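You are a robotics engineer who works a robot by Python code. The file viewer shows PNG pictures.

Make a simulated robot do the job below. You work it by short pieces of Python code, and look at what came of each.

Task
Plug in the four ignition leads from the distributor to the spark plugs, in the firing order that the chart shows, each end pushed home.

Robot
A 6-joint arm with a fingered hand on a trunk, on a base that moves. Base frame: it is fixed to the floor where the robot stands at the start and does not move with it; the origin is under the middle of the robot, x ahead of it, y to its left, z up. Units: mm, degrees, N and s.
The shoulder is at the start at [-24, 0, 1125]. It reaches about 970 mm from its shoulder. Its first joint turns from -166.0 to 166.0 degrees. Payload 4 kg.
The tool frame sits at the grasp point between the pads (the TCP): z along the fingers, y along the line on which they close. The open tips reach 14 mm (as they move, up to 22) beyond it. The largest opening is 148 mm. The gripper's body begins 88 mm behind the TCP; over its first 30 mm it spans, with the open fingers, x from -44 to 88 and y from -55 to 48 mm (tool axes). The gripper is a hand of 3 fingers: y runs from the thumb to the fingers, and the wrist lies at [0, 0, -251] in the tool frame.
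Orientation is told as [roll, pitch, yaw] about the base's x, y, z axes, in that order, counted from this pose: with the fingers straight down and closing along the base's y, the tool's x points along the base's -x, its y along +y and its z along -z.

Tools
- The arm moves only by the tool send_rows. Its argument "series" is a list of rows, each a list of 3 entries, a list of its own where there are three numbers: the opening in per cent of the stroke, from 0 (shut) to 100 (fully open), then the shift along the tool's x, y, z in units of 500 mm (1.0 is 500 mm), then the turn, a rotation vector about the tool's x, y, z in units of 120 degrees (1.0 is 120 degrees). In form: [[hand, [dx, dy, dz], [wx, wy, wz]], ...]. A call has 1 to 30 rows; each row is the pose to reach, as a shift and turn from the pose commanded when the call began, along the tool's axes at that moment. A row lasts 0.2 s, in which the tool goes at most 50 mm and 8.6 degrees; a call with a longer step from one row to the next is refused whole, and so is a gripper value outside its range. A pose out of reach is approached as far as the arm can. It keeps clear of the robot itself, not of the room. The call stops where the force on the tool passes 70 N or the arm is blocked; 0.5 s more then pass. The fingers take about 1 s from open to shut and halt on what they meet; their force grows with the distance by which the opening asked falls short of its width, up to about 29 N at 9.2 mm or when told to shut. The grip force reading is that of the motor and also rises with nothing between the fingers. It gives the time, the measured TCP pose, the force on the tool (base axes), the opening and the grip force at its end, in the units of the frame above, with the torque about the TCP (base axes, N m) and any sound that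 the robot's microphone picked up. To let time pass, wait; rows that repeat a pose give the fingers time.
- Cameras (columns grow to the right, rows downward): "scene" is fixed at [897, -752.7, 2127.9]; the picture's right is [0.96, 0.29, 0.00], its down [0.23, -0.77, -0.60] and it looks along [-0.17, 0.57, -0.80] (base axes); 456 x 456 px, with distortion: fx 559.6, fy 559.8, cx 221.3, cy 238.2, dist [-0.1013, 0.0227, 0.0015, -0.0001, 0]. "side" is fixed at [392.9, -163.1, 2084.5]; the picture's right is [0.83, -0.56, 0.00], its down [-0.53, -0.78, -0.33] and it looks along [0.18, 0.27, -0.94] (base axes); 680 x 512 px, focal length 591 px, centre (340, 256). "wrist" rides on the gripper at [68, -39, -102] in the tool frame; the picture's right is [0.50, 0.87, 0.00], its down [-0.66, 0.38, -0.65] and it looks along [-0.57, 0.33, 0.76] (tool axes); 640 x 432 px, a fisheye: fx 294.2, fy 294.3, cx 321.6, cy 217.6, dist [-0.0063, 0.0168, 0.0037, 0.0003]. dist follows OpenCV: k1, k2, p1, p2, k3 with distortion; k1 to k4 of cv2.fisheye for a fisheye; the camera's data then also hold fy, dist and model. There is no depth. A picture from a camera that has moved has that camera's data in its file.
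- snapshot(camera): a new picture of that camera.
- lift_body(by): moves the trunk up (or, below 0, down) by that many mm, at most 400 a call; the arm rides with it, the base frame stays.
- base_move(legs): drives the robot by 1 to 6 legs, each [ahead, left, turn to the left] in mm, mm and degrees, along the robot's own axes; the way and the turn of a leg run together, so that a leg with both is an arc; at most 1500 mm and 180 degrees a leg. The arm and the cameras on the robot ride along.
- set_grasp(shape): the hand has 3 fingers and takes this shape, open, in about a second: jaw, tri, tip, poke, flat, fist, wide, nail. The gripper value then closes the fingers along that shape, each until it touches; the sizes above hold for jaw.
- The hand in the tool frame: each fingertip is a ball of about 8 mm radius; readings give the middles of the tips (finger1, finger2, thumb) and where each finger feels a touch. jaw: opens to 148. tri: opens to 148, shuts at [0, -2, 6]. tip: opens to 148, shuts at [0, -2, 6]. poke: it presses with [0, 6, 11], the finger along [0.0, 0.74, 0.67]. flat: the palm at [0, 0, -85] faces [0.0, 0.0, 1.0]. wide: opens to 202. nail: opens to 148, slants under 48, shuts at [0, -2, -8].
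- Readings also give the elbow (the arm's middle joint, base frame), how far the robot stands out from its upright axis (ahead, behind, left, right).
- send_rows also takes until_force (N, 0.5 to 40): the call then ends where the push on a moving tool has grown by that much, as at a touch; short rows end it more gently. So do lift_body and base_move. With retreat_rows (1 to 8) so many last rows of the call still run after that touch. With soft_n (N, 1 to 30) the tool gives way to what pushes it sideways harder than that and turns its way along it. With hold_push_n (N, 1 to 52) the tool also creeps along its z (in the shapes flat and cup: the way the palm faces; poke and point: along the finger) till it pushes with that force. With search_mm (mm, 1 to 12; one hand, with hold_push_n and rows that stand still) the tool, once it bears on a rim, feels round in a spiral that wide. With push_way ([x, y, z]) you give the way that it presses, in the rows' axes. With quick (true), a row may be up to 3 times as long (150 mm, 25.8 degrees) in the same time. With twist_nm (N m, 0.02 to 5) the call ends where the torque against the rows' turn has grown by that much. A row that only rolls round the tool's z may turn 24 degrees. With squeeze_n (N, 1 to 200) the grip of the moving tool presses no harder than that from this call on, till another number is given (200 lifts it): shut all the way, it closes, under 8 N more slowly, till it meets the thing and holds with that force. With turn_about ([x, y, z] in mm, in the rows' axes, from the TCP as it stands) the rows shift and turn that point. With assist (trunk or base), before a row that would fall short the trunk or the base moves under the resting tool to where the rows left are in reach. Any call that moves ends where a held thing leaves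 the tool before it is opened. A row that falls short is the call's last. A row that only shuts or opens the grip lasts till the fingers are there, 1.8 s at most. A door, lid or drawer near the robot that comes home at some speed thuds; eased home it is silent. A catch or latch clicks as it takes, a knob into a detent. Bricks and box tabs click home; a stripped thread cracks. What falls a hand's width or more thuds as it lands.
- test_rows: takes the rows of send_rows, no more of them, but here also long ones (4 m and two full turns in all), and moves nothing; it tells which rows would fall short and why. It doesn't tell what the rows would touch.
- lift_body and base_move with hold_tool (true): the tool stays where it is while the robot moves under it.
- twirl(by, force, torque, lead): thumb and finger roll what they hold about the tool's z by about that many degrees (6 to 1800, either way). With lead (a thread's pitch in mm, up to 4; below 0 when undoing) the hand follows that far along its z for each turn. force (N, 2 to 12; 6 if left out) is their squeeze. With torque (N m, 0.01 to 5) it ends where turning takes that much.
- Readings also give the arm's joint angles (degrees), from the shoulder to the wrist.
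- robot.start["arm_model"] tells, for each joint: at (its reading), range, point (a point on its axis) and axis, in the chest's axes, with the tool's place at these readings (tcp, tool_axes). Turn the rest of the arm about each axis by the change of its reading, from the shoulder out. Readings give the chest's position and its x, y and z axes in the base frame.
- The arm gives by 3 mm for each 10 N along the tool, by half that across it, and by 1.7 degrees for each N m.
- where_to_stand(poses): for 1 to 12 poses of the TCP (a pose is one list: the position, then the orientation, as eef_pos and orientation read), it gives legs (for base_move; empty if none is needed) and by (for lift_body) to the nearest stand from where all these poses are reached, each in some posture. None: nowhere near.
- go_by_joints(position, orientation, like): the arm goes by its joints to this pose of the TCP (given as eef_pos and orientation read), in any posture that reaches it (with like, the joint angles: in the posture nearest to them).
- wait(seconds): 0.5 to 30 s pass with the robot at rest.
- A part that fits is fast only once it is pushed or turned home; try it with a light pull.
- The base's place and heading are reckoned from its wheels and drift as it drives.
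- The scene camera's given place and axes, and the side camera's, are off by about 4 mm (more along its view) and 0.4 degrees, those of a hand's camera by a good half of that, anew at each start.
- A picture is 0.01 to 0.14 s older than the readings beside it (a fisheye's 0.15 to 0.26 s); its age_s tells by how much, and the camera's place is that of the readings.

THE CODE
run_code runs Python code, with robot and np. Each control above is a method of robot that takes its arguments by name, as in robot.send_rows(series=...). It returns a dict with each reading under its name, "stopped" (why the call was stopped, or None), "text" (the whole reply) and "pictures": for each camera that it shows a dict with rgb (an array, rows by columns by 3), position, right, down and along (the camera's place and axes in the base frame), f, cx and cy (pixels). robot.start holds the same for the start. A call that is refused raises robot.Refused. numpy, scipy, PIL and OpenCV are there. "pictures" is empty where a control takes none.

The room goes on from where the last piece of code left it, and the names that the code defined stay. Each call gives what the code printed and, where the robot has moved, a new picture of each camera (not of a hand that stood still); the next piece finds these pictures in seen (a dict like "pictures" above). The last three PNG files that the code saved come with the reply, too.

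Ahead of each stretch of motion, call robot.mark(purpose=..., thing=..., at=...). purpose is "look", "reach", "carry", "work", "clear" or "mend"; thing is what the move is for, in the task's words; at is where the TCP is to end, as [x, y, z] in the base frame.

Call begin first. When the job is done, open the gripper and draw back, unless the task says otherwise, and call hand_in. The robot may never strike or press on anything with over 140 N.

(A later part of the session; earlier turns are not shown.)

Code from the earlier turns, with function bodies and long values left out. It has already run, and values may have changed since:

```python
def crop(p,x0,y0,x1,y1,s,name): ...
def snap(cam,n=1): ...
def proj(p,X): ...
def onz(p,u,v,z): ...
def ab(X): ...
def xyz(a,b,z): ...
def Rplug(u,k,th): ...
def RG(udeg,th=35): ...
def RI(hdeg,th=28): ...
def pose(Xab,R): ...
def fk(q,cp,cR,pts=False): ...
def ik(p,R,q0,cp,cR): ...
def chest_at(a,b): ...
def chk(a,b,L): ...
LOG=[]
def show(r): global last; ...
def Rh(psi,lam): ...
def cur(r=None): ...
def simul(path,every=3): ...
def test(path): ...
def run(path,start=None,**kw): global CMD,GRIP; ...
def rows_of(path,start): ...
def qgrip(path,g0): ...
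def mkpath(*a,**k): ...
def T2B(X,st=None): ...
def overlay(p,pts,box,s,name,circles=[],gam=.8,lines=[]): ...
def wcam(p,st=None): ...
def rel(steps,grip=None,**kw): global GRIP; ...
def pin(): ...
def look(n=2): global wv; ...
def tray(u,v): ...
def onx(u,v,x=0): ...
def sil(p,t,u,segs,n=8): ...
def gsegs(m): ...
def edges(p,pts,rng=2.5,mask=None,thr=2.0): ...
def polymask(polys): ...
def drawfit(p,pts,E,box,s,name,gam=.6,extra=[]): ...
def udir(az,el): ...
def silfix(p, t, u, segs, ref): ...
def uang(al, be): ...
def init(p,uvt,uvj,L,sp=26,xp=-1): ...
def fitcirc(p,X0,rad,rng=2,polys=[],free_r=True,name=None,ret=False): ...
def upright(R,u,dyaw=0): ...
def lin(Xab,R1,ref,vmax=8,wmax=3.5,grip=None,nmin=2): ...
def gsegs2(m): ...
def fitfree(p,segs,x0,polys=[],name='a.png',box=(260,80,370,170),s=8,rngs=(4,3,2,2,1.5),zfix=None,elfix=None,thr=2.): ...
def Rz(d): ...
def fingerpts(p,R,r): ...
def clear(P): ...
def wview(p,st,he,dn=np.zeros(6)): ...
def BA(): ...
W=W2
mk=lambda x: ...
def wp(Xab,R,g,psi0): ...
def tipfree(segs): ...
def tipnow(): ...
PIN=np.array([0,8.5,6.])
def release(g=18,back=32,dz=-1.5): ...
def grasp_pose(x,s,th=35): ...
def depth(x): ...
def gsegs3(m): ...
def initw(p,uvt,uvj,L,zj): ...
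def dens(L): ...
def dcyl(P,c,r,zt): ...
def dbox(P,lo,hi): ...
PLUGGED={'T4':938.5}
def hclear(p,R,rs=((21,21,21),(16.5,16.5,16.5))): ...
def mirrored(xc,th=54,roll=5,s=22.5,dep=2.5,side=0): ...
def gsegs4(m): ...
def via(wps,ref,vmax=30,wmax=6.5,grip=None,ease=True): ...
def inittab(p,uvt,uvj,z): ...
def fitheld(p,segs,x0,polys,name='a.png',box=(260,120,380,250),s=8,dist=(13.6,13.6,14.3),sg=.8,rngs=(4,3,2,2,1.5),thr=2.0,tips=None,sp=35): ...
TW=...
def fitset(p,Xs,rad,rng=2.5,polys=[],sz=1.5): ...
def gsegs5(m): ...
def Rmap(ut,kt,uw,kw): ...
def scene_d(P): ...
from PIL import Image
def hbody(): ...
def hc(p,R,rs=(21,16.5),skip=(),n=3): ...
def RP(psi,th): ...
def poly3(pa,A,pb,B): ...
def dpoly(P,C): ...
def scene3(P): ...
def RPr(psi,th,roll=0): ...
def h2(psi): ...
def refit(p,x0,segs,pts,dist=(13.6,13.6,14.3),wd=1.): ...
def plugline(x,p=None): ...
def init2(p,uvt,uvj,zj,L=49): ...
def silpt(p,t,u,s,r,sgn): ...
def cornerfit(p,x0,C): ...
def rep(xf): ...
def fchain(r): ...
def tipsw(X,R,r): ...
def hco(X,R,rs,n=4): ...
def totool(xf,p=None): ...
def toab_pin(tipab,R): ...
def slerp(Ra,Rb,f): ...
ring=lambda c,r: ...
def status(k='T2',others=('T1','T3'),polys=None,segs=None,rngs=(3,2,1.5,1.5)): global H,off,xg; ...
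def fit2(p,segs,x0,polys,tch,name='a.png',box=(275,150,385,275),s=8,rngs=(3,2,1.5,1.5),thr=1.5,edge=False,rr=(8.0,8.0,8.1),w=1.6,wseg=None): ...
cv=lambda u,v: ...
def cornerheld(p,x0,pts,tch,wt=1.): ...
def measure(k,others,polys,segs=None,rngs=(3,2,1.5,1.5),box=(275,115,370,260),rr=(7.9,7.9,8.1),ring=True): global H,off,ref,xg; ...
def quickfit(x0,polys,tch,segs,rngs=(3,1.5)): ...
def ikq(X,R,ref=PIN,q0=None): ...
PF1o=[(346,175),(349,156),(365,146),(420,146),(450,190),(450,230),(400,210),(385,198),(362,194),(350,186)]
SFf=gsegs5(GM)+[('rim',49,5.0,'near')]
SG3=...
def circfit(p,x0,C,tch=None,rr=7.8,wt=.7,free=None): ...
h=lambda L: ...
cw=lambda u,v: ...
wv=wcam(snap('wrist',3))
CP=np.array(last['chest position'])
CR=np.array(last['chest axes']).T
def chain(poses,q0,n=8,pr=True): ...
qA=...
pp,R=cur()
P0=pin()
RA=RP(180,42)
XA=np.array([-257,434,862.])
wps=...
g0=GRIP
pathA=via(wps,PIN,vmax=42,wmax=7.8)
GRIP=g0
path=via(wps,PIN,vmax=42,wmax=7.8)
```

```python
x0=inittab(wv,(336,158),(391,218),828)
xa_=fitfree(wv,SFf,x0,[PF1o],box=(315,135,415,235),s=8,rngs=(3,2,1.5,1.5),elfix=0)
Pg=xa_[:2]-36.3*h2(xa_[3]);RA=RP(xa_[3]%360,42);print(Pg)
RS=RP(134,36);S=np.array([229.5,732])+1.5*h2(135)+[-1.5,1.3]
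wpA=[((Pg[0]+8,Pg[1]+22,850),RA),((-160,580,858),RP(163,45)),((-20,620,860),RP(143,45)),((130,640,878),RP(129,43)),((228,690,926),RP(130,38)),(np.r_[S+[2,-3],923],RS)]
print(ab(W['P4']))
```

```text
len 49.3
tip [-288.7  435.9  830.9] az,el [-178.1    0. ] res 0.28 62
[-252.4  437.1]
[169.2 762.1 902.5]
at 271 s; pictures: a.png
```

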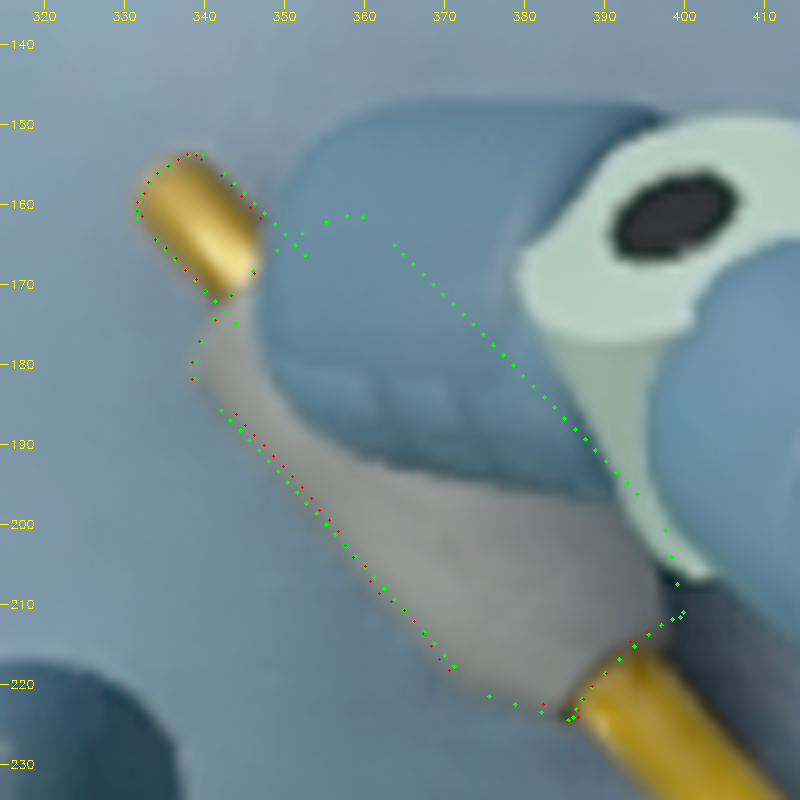

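```python
Pg=np.array([-252.8,436.7])
robot.mark(purpose='reach',thing='grey end of the near lead',at=[float(v) for v in xyz(*Pg,829)-RA@PIN])
run(via([(np.r_[Pg,847],RA),(np.r_[Pg,836.5],RA)],PIN,vmax=11,ease=False))
rel([(0,0,-2.5),(0,0,-5),(0,0,-7.5)],until_force=2.5);print(pin())
r=rel([(0,0,-1.6),(0,0,-2.4),(0,0,-2.4),(0,0,-2.4)],grip=[14.5,7,7,7],squeeze_n=8)
tc=r.get('touch') or [None]*3;print(pin())
if tc[0] is not None and tc[1] is not None and r['gripper_force']>3:
    path=via(wpA,PIN,vmax=40)
    cl=[hc(p,Ri,(15,),n=1)[0][:2] for g,p,Ri in path[1:]];print(cl)
    robot.mark(purpose='carry',thing='grey end of the near lead to tower 1',at=[float(v) for v in xyz(*S,910)-RS@PIN])
    r=run(path)
    if not r.get('stopped'):
        rel([(-1.4,2,-4),(-2,3,-8),(-2,3,-11),(-2,3,-14),(-2,3,-16)],until_force=2.5);print(pin())
look(3)
Image.fromarray(wv['rgb']).resize((1280,864),Image.LANCZOS).save('c.png')
```

```text
stop None | ab [-253.6  438.1  843.9] o [-48.0, -0.2, -135.4] F [ 1.1 -0.4  0.3] T [-0.03, 0.0, -0.02] w 31.7 gf 0.1 
 tips [[20.0, 12.5, 6.2], [-20.1, 11.3, 5.6], [0.3, -24.1, 6.3]] q [-35.7, 39.7, 0.0, 136.0, 128.5, 45.6, -5.5]
  ["joints allow a turn about the tool's z of: [170.0, -160.0]"]
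stop stopped in row 3: the force on the tool changed by as much as was asked; the commanded pose now lies on the row's line, as far along as the tool got | ab [-253.9  436.2  841.2] o [-48.0, -0.2, -135.4] F [-0.2  0.9  0.5] T [0.03, 0.03, -0.01] w 31.3 gf 0.1 
 tips [[20.0, 12.5, 6.2], [-20.1, 11.3, 5.6], [0.3, -24.1, 6.3]] q [-35.6, 40.3, 0.0, 135.8, 128.7, 45.8, -5.9]
  ['touch: [-, [-15.8, 14.8, 15.4], -]', "joints allow a turn about the tool's z of: [170.0, -160.0]", "stopped in row 3: the force on the tool changed by as much as was asked; the commanded pose now lies on the row's line, as far along as the tool got"]
[-252.7  436.2  830.9]
stop None | ab [-254.2  436.2  838.4] o [-48.0, -0.2, -135.4] F [ 0.1 -0.6 -0.4] T [-0.02, -0.02, 0.01] w 19.7 gf 7.5 
 tips [[14.1, 6.3, 5.0], [-13.9, 5.7, 3.9], [-0.2, -12.5, 3.6]] q [-35.5, 40.8, 0.0, 135.7, 128.9, 46.1, -6.3]
  ['mean force: [0.3, -0.73, 0.55]', 'touch: [[8.7, 5.9, 5.0], [-8.6, 4.9, 3.1], [0.9, -6.9, 8.2]]', "joints allow a turn about the tool's z of: [180.0, -160.0]"]
[-253.   436.2  828.1]
[('table', 26.3), ('table', 28.9), ('table', 30.5), ('table', 31.5), ('table', 32.4), ('table', 32.9), ('table', 33.2), ('table', 33.7), ('table', 34.8), ('table', 37.7), ('table', 42.1), ('cover', 40.5), ('cover', 35.3), ('cover', 28.3), ('cover', 27.2), ('ridge', 32.8), ('ridge', 18.2), ('ridge', 16.1)]
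stop None | ab [228.7 732.3 931.6] o [-54.1, -0.1, 177.4] F [ 0.1  0.9 -0.3] T [0.02, -0.02, -0.01] w 18.7 gf 8.0 
 tips [[13.8, 5.5, 4.4], [-14.9, 5.8, 4.1], [-0.2, -10.7, 2.7]] q [31.7, 36.4, 0.0, 111.3, 87.1, 55.4, 32.1]
  ['touch: [[8.1, 5.7, 4.9], [-8.0, 5.4, 3.7], [0.2, -6.0, 8.3]]', "joints allow a turn about the tool's z of: [140.0, -200.0]"]
stop stopped in row 5: the force on the tool changed by as much as was asked; the commanded pose now lies on the row's line, as far along as the tool got | ab [226.2 734.3 918.6] o [-54.2, 0.0, 177.3] F [ 0.5  0.7 -0.8] T [0.01, -0.01, 0.02] w 19.6 gf 8.2 
 tips [[14.2, 6.5, 4.3], [-12.3, 5.3, 4.6], [-0.1, -12.3, 3.0]] q [31.2, 38.4, 0.0, 110.8, 88.7, 55.1, 30.2]
  ['touch: [[7.9, 6.4, 4.9], [-7.6, 5.4, 3.9], [0.7, -8.0, 9.1]]', "joints allow a turn about the tool's z of: [140.0, -200.0]", "stopped in row 5: the force on the tool changed by as much as was asked; the commanded pose now lies on the row's line, as far along as the tool got"]
[226.2 734.2 908.2]
stop None | ab [226.2 734.3 918.6] o [-54.2, 0.0, 177.3] F [-0.   0.3 -0.4] T [0.02, 0.0, -0.03] w 19.5 gf 8.6 
 tips [[14.2, 6.5, 4.3], [-12.3, 5.3, 4.6], [-0.1, -12.3, 3.0]] q [31.2, 38.4, 0.0, 110.8, 88.7, 55.1, 30.2]
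  ['mean force: [-0.4, 0.31, 0.39]', 'touch: [[7.6, 5.8, 5.2], [-8.0, 5.7, 4.2], [0.1, -8.6, 8.4]]']
at 282 s; pictures: scene, wrist, side, c.png
```

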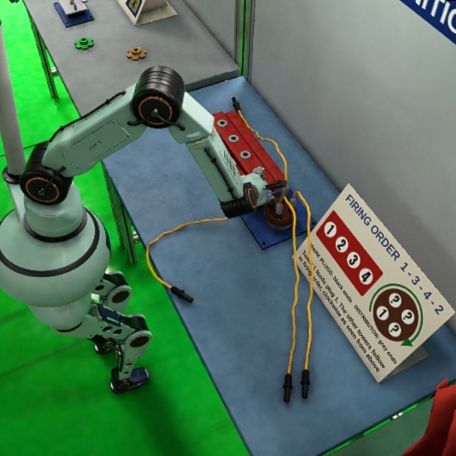

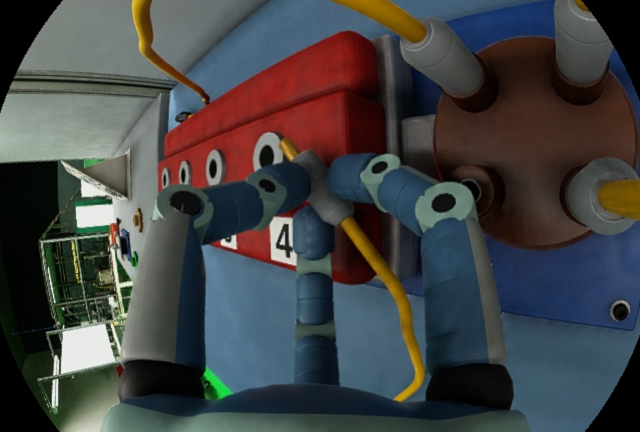

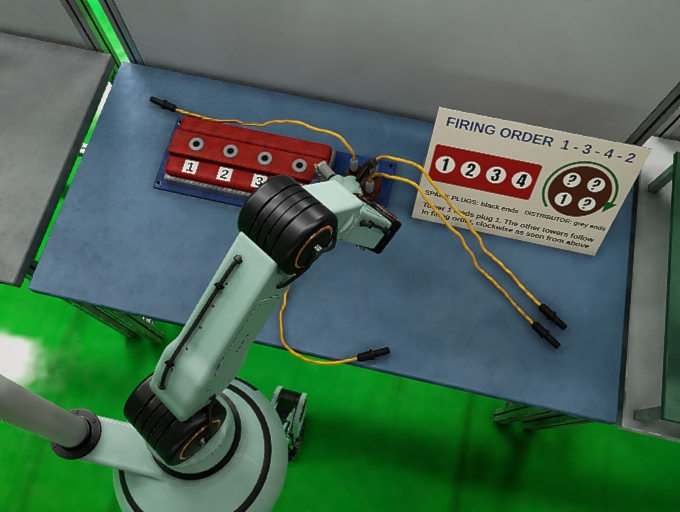

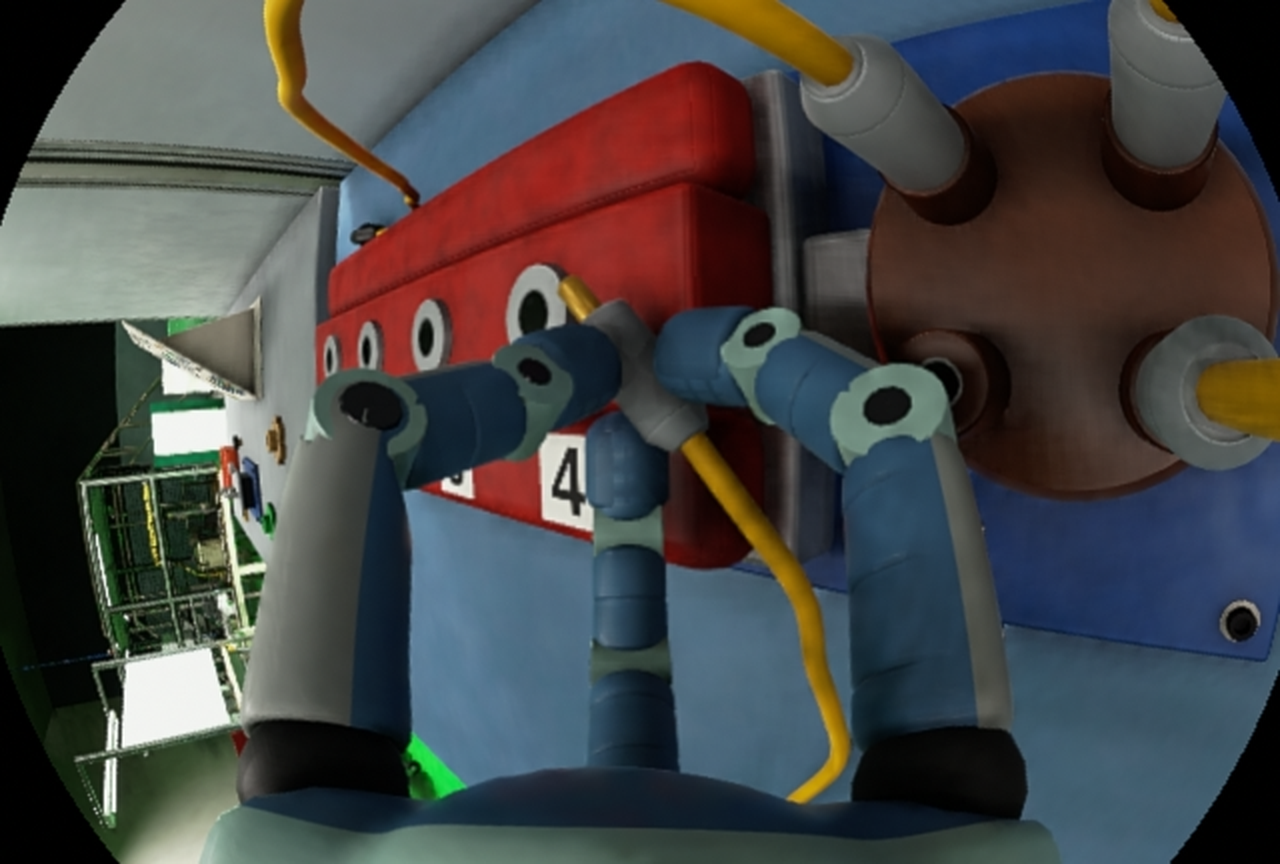

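```python
PF1=[(326,174),(331,160),(347,152),(380,151),(440,175),(440,230),(385,214),(370,204),(343,203),(330,191)]
PTH=[(240,180),(270,165),(290,160),(305,166),(313,182),(310,197),(300,207),(260,232)]
tch=np.mean([r['touch'] for r in LOG[-2:]],0)
x0=cornerheld(wv,np.array([0,-18,33,42,0.]),[(0,3.5,1,(288.5,138)),(0,3.5,-1,(278,146)),(43.1,8.5,1,(351,198)),(43.1,8.5,-1,(322,220.5)),(49,5,1,(354,213)),(49,5,-1,(335,227))],tch)
xg=fit2(wv,SG3,x0,[PTH,PF1],tch,rngs=(2.5,2,1.5),box=(265,125,370,240),thr=1.0,rr=(7.9,7.9,8.1),w=1.);depth(xg);plugline(xg)
P4=ab(W['P4']);P3=ab(W['P3'])
for z in(0,1.5):print([np.round(v,1) for v in fitcirc(wv,P4+[-1,1,z],7.5,3,polys=[PTH,[(276,140),(290,134),(310,160),(290,165)]])],[np.round(v,1) for v in fitcirc(wv,P4+[-1,1,z],14,3,polys=[PTH,[(276,140),(290,134),(310,160),(290,165)]])],ab(onz(wv,620,310.5,830+z)).round(1),ab(onz(wv,343,91.5,901.5+z)).round(1))
overlay(wv,[xyz(229.5,b,902.5) for b in np.arange(732,793,6)]+[xyz(a,732,902.5) for a in np.arange(170,230,6)],(250,70,400,240),6,'b.png')
```

```text
init [  5.3 -22.   30.9  50.2   7.2] 1.0
tool tip [  5.2 -21.7  31.1] al,be [50.6  6.9] touch r,s [7.5 9.  8.9] [37.5 39.6 25. ] res 0.26 65
table tip [203.4 765.2 918. ] tilt a,b deg [-33.4  44.3]
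f1 s 37.5 above axis 2.8 side 13.6
f2 s 39.6 above axis 3.3 side -12.8
th s 25.6 above axis 15.7 side -2.2
heading 127.0 pitch 14.6
13 [211.  755.1 914.7]
20 [215.1 749.7 913. ]
25 [218.  745.9 911.7]
30 [220.9 742.  910.4]
36 [224.4 737.4 908.9]
43 [228.5 732.  907.1]
[[236.6 744.  910.8]
 [216.9 726.2 911.6]
 [219.4 741.1 926.8]]
[array([165.6, 762.2, 902.5]), np.float64(7.7)] [array([166.3, 761.9, 902.5]), np.float64(16.4)] [367.2 679.1 830. ] [228.8 789.1 901.5]
[array([167.8, 761.9, 904. ]), np.float64(7.6)] [array([168.4, 761.6, 904. ]), np.float64(16.2)] [366.8 679.7 831.5] [230.  788.4 903. ]
at 282 s; pictures: a.png, b.png
```

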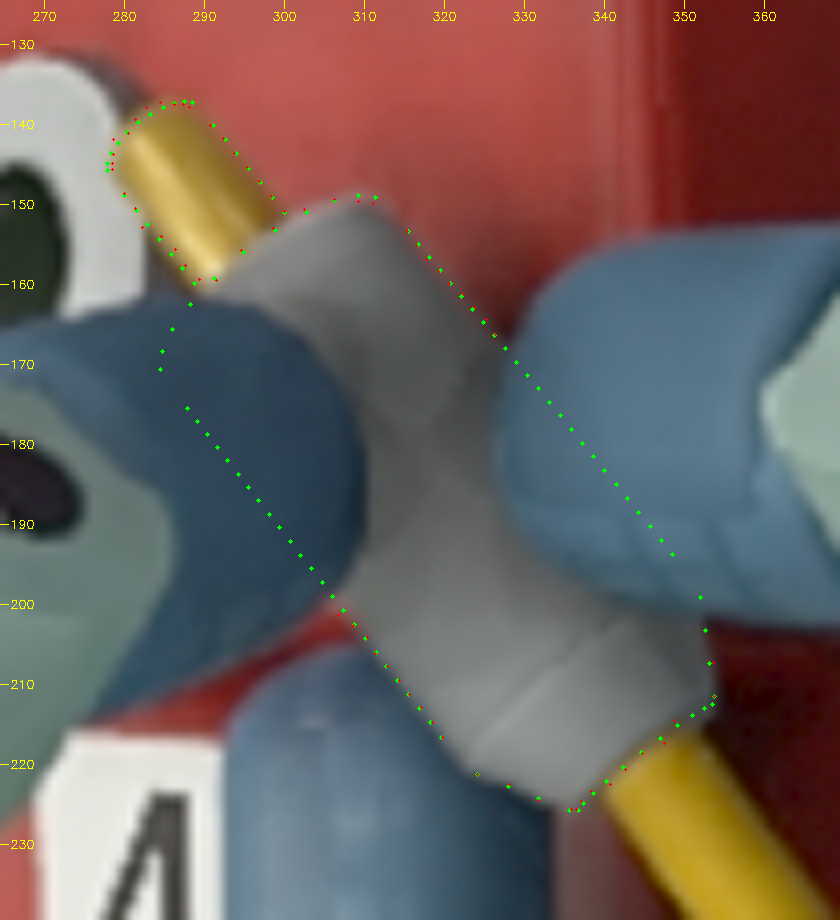

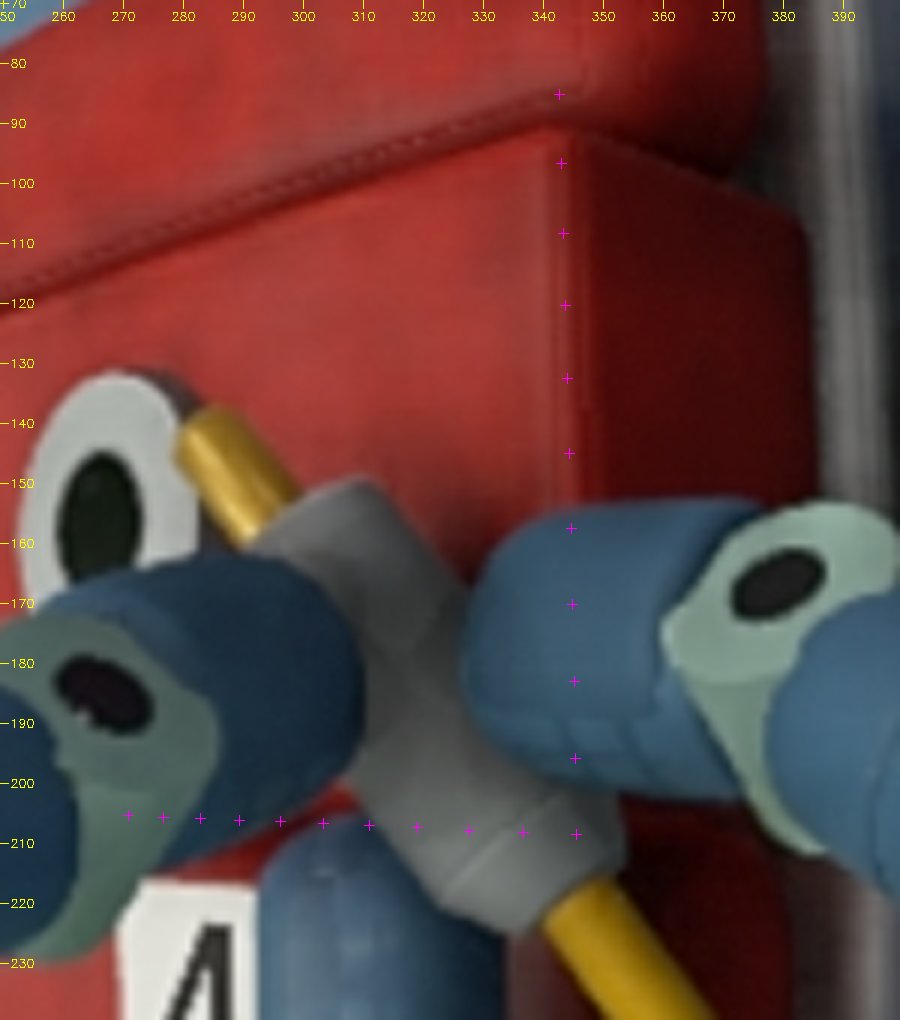

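```python
z0=pin()[2]
robot.mark(purpose='work',thing='grey end of the near lead, seating it in the fingers',at=[float(v) for v in cur()[0]+xyz(0,0,-8)])
rel([(.3,0,-1.5),(.7,0,-4),(1,0,-6.5),(1,0,-8.5),(1,0,-8.5),(1,0,-8.5),(1,0,-8.5)],squeeze_n=3);print(pin()[2]-z0)
rel([(0,0,0)]*2,squeeze_n=9);look(3)
tch=np.mean([r['touch'] for r in LOG[-2:]],0)
crop(wv,265,120,385,250,7,'b.png')
xg=fit2(wv,SG3,xg+[-1,2,1,-14,-2],[PTH,PF1],tch,rngs=(6,4,3,2,1.5),box=(265,125,370,240),thr=1.0,rr=(7.9,7.9,8.1),w=1.);depth(xg);plugline(xg)
```

```text
stop None | ab [226.2 733.9 911.2] o [-54.3, -0.1, 177.3] F [-0.9  0.7  8.7] T [0.04, 0.02, 0.0] w 21.4 gf 3.0 
 tips [[13.1, 5.3, 4.1], [-14.1, 3.4, 3.4], [0.2, -16.9, 4.3]] q [31.3, 39.3, 0.0, 110.6, 89.2, 55.3, 29.3]
  ['mean force: [-1.08, 2.23, 7.81]', 'touch: [[8.8, 3.4, 5.1], [-9.1, 4.2, 7.3], [-0.3, -12.0, 9.8]]', "joints allow a turn about the tool's z of: [140.0, -200.0]"]
-7.400152889255423
stop None | ab [226.  734.2 911.1] o [-54.3, -0.1, 177.3] F [-2.9  1.6  8. ] T [0.03, 0.0, 0.03] w 20.4 gf 8.9 
 tips [[13.5, 3.7, 3.3], [-13.5, 2.5, 2.9], [0.6, -15.0, 4.0]] q [31.3, 39.4, 0.0, 110.5, 89.2, 55.3, 29.3]
  ['mean force: [-0.89, 2.22, 7.97]', 'touch: [[8.2, 3.2, 4.7], [-8.8, 3.1, 4.3], [-0.8, -9.9, 7.9]]', "joints allow a turn about the tool's z of: [140.0, -200.0]"]
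stop None | ab [225.9 734.2 911.1] o [-54.4, 0.1, 177.3] F [-2.8 -0.   8.6] T [0.05, 0.02, -0.02] w 20.3 gf 9.4 
 tips [[13.5, 3.7, 3.3], [-13.5, 2.5, 2.9], [0.6, -15.0, 4.0]] q [31.3, 39.4, 0.0, 110.5, 89.2, 55.3, 29.3]
  ['mean force: [-0.44, 3.24, 8.09]', 'touch: [[9.0, 4.8, 5.1], [-8.3, 3.5, 5.1], [0.3, -9.8, 7.6]]']
tool tip [  5.6 -20.9  34.9] al,be [38.2  7.5] touch r,s [8.1 9.  8.4] [38.3 40.2 28.7] res 0.23 64
table tip [201.7 767.2 907.8] tilt a,b deg [-34.2  45.9]
f1 s 38.7 above axis 0.2 side 13.0
f2 s 41.8 above axis 1.4 side -13.8
th s 28.3 above axis 14.5 side -1.4
heading 126.7 pitch 2.6
13 [209.4 756.8 907.2]
20 [213.6 751.2 906.9]
25 [216.6 747.1 906.6]
30 [219.6 743.1 906.4]
36 [223.2 738.3 906.1]
43 [227.4 732.7 905.8]
[[235.2 744.  906.2]
 [215.6 725.4 907.4]
 [217.9 743.2 921. ]]
at 285 s; pictures: scene, wrist, side, b.png, a.png
```

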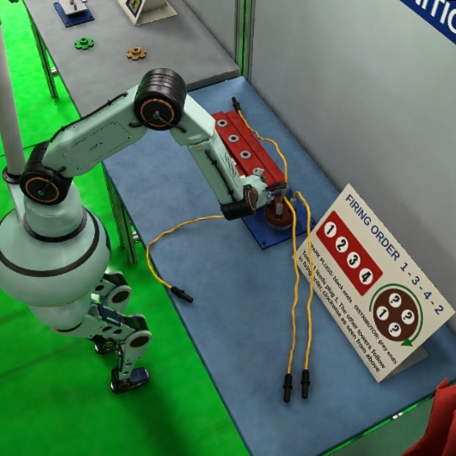

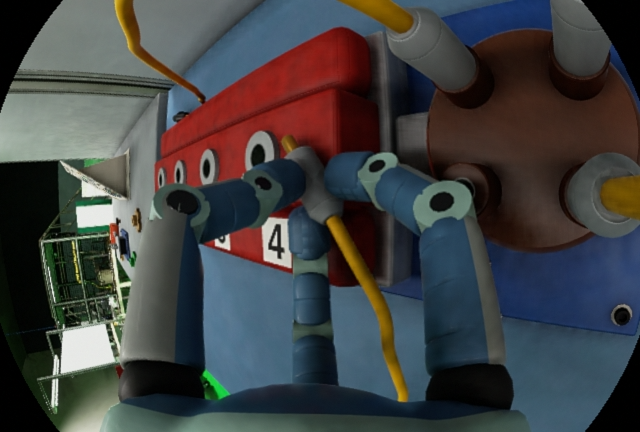

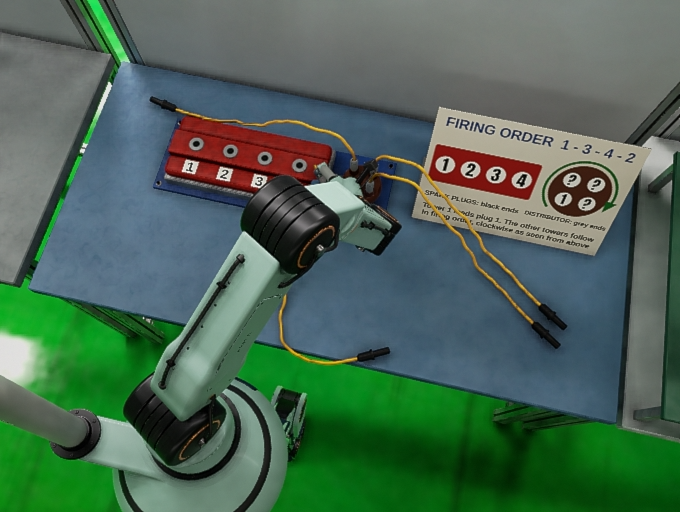

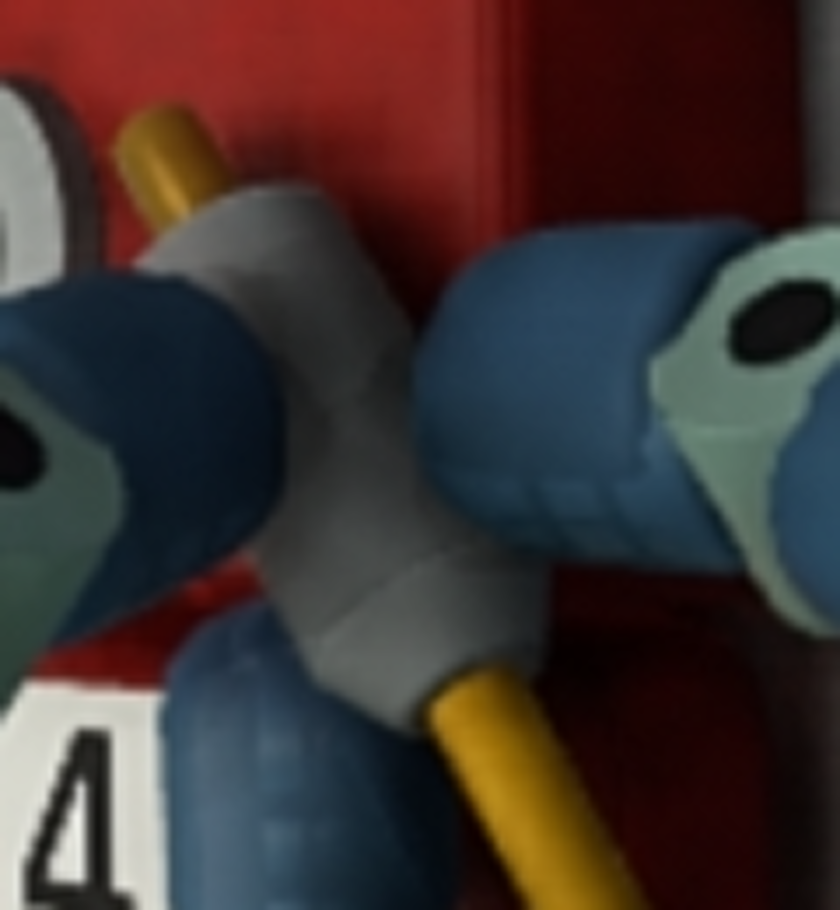

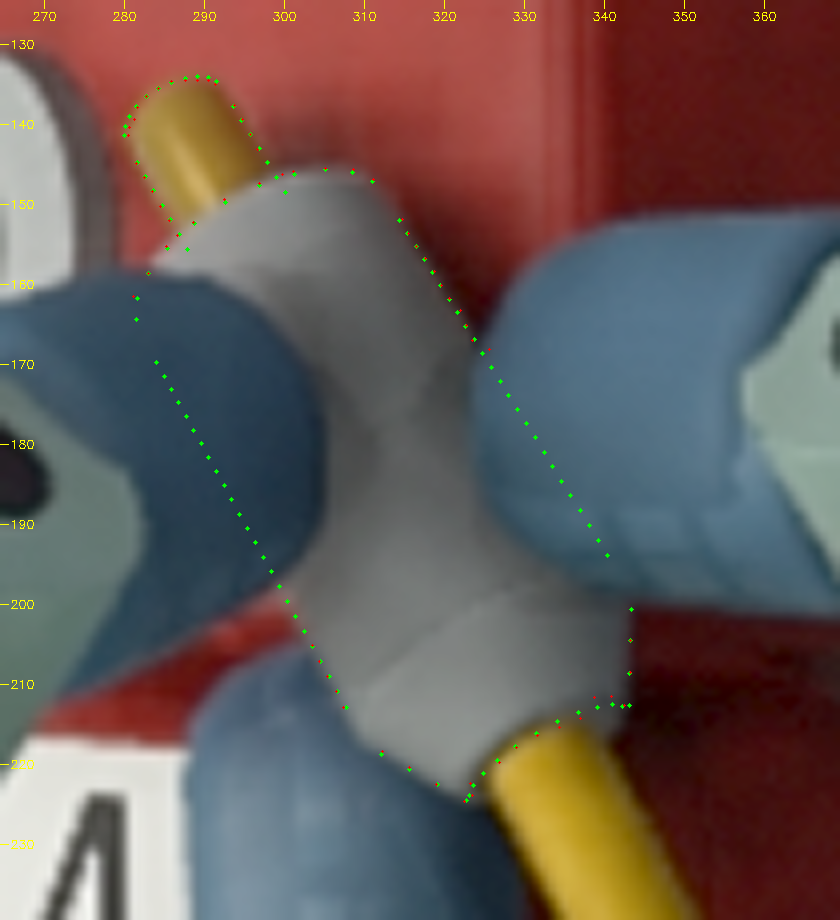

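```python
pp,R=cur();P0=pin();R1=Rz(-5)@R if Rz(-5).shape==(3,3) else None
path=[(GRIP,xyz(*(P0+np.array([2.5,-1,-4.5])*f))-slerp(R,R1,f)@PIN,slerp(R,R1,f)) for f in(.2,.55,.85,1,1,1,1)]
run(path,squeeze_n=1.5);print(pin()[2]-z0)
wv=wcam(snap('wrist',2));tch=np.array([t if t is not None else tch[i] for i,t in enumerate(last['touch'])])
xg=fit2(wv,SG3,xg+[-2,-3,-2,0,-3],[[(u-3,v) for u,v in PTH],PF1],tch,rngs=(6,4,3,2,1.5),box=(255,120,370,240),thr=1.0,rr=(8.2,8.2,8.3),w=.7);depth(xg);plugline(xg)
```

```text
stop None | ab [229.9 734.5 908.7] o [-54.6, 0.4, 172.5] F [-3.5 -0.1 14.3] T [-0.02, -0.06, 0.03] w 20.9 gf 1.7 
 tips [[14.9, 2.8, 4.0], [-15.2, 0.9, 2.8], [-0.6, -18.5, 5.6]] q [30.9, 38.4, 0.0, 114.0, 96.0, 53.4, 26.1]
  ['mean force: [-2.96, 3.07, 13.53]', 'touch: [[40.9, 23.7, -21.5], [-11.2, 3.3, 9.4], [0.3, -13.5, 8.9]]', "joints allow a turn about the tool's z of: [140.0, -200.0]"]
-9.900231241615074
tool tip [-24.4 -21.7  25.7] al,be [ 48.4 -40.9] touch r,s [ 8.4 10.4 10.2] [92.1 31.  29.2] res 0.31 19
table tip [189.8 744.9 911.3] tilt a,b deg [-55.8   8.8]
f1 s 50.5 above axis -0.0 side 8.3
f2 s 30.3 above axis 2.1 side -14.1
th s 27.5 above axis 12.9 side 7.7
heading 171.1 pitch 9.5
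13 [202.4 742.9 909.2]
20 [209.3 741.9 908. ]
25 [214.1 741.1 907.2]
30 [219.  740.3 906.4]
36 [224.8 739.4 905.4]
43 [231.7 738.4 904.2]
[[240.4 745.3 904.2]
 [217.1 726.2 906.2]
 [219.7 745.9 920.5]]
at 287 s; pictures: scene, wrist, side, a.png
```

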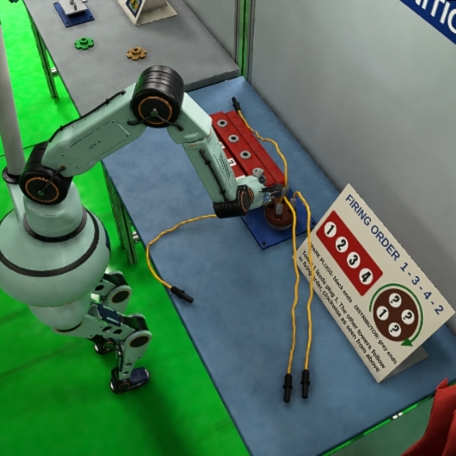

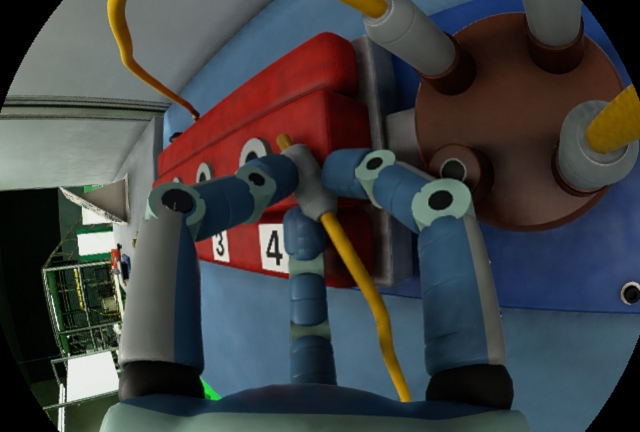

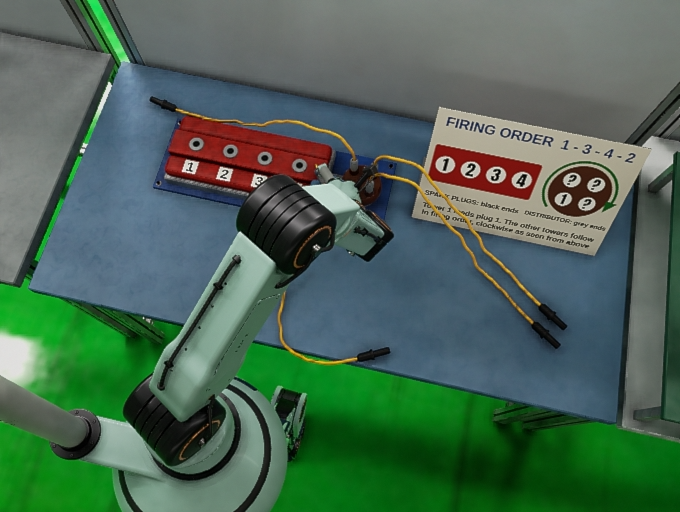

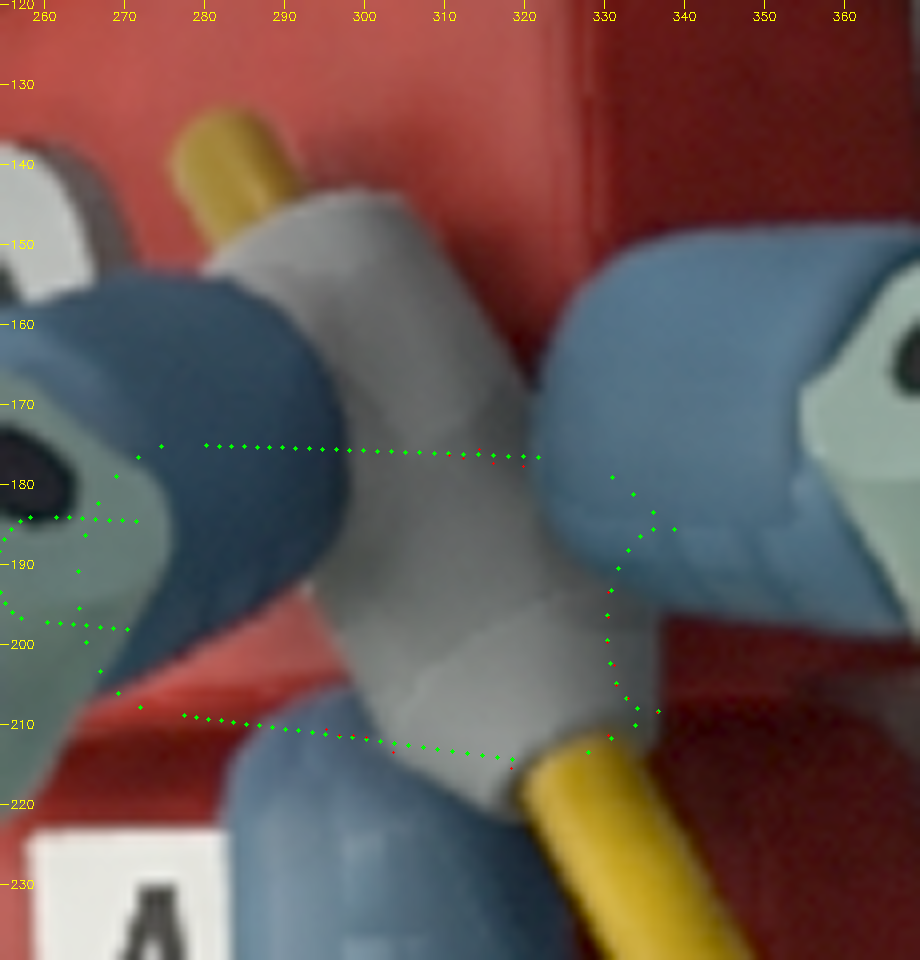

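```python
import inspect
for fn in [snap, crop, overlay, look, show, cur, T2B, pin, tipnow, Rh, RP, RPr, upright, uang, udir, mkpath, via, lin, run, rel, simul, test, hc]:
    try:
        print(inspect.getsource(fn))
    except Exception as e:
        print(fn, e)
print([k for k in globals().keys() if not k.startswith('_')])
```

```text
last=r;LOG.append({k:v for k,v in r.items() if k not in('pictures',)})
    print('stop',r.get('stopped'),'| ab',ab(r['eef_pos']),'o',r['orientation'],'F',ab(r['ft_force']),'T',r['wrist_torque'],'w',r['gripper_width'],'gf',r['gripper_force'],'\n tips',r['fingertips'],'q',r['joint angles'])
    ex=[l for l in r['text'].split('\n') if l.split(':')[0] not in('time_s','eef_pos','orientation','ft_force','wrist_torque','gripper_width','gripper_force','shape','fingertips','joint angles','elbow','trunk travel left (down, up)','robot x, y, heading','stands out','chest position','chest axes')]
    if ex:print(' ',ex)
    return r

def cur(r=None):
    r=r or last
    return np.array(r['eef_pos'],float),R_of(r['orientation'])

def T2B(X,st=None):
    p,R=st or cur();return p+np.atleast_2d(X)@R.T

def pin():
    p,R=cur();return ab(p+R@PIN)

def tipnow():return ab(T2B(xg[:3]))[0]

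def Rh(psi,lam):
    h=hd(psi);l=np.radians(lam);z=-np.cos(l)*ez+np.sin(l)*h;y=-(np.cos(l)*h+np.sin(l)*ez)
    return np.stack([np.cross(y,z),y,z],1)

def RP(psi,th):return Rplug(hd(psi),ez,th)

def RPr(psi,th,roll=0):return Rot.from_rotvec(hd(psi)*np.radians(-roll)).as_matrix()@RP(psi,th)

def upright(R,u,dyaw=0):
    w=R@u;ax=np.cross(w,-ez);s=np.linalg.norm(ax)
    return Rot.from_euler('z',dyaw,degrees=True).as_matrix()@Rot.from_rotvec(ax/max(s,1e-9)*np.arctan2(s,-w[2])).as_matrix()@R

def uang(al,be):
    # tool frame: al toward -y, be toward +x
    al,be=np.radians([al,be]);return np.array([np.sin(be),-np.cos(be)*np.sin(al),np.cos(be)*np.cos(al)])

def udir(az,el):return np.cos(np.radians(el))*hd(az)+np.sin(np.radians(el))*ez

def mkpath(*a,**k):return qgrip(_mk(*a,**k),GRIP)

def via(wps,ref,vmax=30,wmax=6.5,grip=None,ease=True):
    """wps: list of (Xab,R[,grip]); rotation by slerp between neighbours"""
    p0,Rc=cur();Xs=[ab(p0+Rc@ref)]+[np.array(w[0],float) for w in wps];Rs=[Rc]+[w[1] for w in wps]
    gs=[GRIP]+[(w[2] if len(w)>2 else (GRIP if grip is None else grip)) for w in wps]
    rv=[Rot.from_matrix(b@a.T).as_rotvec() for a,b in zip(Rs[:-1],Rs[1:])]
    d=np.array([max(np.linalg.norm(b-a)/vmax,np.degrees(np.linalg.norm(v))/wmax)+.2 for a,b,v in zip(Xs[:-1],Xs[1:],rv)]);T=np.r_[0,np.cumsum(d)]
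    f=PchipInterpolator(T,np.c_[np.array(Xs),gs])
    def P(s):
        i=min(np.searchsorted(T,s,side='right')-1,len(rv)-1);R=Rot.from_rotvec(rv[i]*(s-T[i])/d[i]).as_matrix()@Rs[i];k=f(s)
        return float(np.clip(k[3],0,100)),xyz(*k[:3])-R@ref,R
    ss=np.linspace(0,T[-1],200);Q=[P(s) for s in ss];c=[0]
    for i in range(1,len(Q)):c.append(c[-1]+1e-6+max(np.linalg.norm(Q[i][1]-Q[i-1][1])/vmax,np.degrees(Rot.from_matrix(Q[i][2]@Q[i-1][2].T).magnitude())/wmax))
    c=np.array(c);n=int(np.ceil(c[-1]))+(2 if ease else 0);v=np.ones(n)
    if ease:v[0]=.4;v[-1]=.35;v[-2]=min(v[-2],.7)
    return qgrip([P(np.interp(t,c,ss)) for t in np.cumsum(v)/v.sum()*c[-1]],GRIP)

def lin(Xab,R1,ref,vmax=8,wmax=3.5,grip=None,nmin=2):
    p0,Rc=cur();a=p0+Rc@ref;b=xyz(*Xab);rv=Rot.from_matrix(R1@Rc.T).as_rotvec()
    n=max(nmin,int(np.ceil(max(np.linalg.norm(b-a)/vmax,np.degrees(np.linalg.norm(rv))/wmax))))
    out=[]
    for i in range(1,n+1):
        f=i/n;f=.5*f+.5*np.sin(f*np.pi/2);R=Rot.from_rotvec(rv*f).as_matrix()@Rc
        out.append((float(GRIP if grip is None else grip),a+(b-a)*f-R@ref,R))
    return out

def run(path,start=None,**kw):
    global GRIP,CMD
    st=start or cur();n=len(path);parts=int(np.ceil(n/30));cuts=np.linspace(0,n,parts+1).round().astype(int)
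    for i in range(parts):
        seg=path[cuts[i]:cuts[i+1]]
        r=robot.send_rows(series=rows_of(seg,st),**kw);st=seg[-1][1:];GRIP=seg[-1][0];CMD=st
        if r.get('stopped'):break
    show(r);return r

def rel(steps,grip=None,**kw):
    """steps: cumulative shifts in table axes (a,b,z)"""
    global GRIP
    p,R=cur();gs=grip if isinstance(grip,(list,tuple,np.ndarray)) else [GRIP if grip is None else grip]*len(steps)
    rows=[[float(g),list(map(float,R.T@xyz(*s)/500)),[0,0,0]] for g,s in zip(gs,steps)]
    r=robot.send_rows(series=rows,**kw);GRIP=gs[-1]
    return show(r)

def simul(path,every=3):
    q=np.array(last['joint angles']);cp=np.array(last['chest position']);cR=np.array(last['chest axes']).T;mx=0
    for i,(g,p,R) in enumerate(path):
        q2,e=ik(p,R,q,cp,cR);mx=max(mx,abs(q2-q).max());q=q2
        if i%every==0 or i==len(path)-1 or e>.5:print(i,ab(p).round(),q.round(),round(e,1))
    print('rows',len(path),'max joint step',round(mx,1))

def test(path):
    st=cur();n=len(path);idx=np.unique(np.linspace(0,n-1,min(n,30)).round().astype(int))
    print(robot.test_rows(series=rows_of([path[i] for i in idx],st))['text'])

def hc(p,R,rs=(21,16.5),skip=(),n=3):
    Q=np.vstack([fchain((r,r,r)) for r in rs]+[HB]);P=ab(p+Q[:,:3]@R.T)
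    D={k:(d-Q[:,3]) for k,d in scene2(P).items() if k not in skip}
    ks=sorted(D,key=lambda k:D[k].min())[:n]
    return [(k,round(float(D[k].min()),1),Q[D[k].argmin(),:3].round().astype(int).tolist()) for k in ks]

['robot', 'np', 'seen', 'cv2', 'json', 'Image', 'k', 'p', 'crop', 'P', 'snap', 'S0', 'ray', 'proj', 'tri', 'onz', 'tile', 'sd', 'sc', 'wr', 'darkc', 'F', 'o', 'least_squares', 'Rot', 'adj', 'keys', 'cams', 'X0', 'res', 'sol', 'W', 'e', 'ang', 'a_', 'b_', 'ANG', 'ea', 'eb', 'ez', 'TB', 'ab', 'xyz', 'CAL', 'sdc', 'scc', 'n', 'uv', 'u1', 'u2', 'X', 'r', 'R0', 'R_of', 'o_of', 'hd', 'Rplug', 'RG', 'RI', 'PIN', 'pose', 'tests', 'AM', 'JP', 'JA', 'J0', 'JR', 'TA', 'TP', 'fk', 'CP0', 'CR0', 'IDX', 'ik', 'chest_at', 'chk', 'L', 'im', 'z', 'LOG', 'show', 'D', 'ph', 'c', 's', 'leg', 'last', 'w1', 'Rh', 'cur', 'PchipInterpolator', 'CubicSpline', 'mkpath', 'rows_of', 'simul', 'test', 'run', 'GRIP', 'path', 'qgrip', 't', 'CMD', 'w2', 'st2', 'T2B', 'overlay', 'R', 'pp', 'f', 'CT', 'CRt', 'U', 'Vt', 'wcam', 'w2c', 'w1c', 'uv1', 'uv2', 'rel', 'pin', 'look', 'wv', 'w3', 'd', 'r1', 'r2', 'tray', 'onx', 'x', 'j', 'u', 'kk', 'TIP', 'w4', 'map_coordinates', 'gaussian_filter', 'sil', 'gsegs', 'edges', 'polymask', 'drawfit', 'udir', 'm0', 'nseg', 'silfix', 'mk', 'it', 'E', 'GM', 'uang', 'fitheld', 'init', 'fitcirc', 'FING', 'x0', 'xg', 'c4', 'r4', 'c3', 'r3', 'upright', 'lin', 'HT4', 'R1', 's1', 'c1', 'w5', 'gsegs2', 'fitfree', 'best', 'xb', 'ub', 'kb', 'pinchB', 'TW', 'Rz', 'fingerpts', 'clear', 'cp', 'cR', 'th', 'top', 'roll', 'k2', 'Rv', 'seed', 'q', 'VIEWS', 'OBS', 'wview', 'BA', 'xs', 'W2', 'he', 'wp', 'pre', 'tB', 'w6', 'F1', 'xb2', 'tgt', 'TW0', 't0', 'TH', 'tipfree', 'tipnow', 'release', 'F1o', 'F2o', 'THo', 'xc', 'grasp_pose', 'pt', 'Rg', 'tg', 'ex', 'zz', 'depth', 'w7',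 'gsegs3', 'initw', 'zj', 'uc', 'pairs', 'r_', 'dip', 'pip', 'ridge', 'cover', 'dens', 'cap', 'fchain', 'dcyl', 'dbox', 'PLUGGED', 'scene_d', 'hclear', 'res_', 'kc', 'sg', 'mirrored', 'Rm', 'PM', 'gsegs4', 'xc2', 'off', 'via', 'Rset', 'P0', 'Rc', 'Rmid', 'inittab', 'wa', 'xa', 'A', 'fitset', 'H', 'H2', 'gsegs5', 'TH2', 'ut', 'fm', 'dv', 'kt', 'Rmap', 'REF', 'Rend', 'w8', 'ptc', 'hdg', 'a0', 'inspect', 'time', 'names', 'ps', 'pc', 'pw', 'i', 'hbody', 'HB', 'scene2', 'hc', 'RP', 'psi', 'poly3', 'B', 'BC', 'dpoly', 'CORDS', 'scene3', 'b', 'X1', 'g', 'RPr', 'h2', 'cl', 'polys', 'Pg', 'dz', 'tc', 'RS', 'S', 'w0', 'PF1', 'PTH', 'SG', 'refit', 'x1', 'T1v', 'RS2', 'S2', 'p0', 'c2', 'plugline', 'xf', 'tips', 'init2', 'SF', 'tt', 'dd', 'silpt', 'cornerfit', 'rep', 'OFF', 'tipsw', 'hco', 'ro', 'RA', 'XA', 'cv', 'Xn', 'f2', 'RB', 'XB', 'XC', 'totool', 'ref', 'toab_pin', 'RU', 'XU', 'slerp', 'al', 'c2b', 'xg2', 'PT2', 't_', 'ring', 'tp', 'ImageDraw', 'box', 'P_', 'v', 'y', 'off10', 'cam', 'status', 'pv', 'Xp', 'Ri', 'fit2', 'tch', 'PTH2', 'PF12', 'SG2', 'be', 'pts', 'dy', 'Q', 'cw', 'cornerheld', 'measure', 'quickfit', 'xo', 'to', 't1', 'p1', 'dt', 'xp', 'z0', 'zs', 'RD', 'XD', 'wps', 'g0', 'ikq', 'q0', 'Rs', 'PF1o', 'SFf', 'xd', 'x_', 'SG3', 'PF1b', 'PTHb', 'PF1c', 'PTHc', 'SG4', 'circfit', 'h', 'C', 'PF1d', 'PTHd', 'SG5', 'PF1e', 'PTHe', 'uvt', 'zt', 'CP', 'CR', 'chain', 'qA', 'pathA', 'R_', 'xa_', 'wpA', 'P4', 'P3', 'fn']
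at 287 s; pictures: none, as the robot has not moved
```

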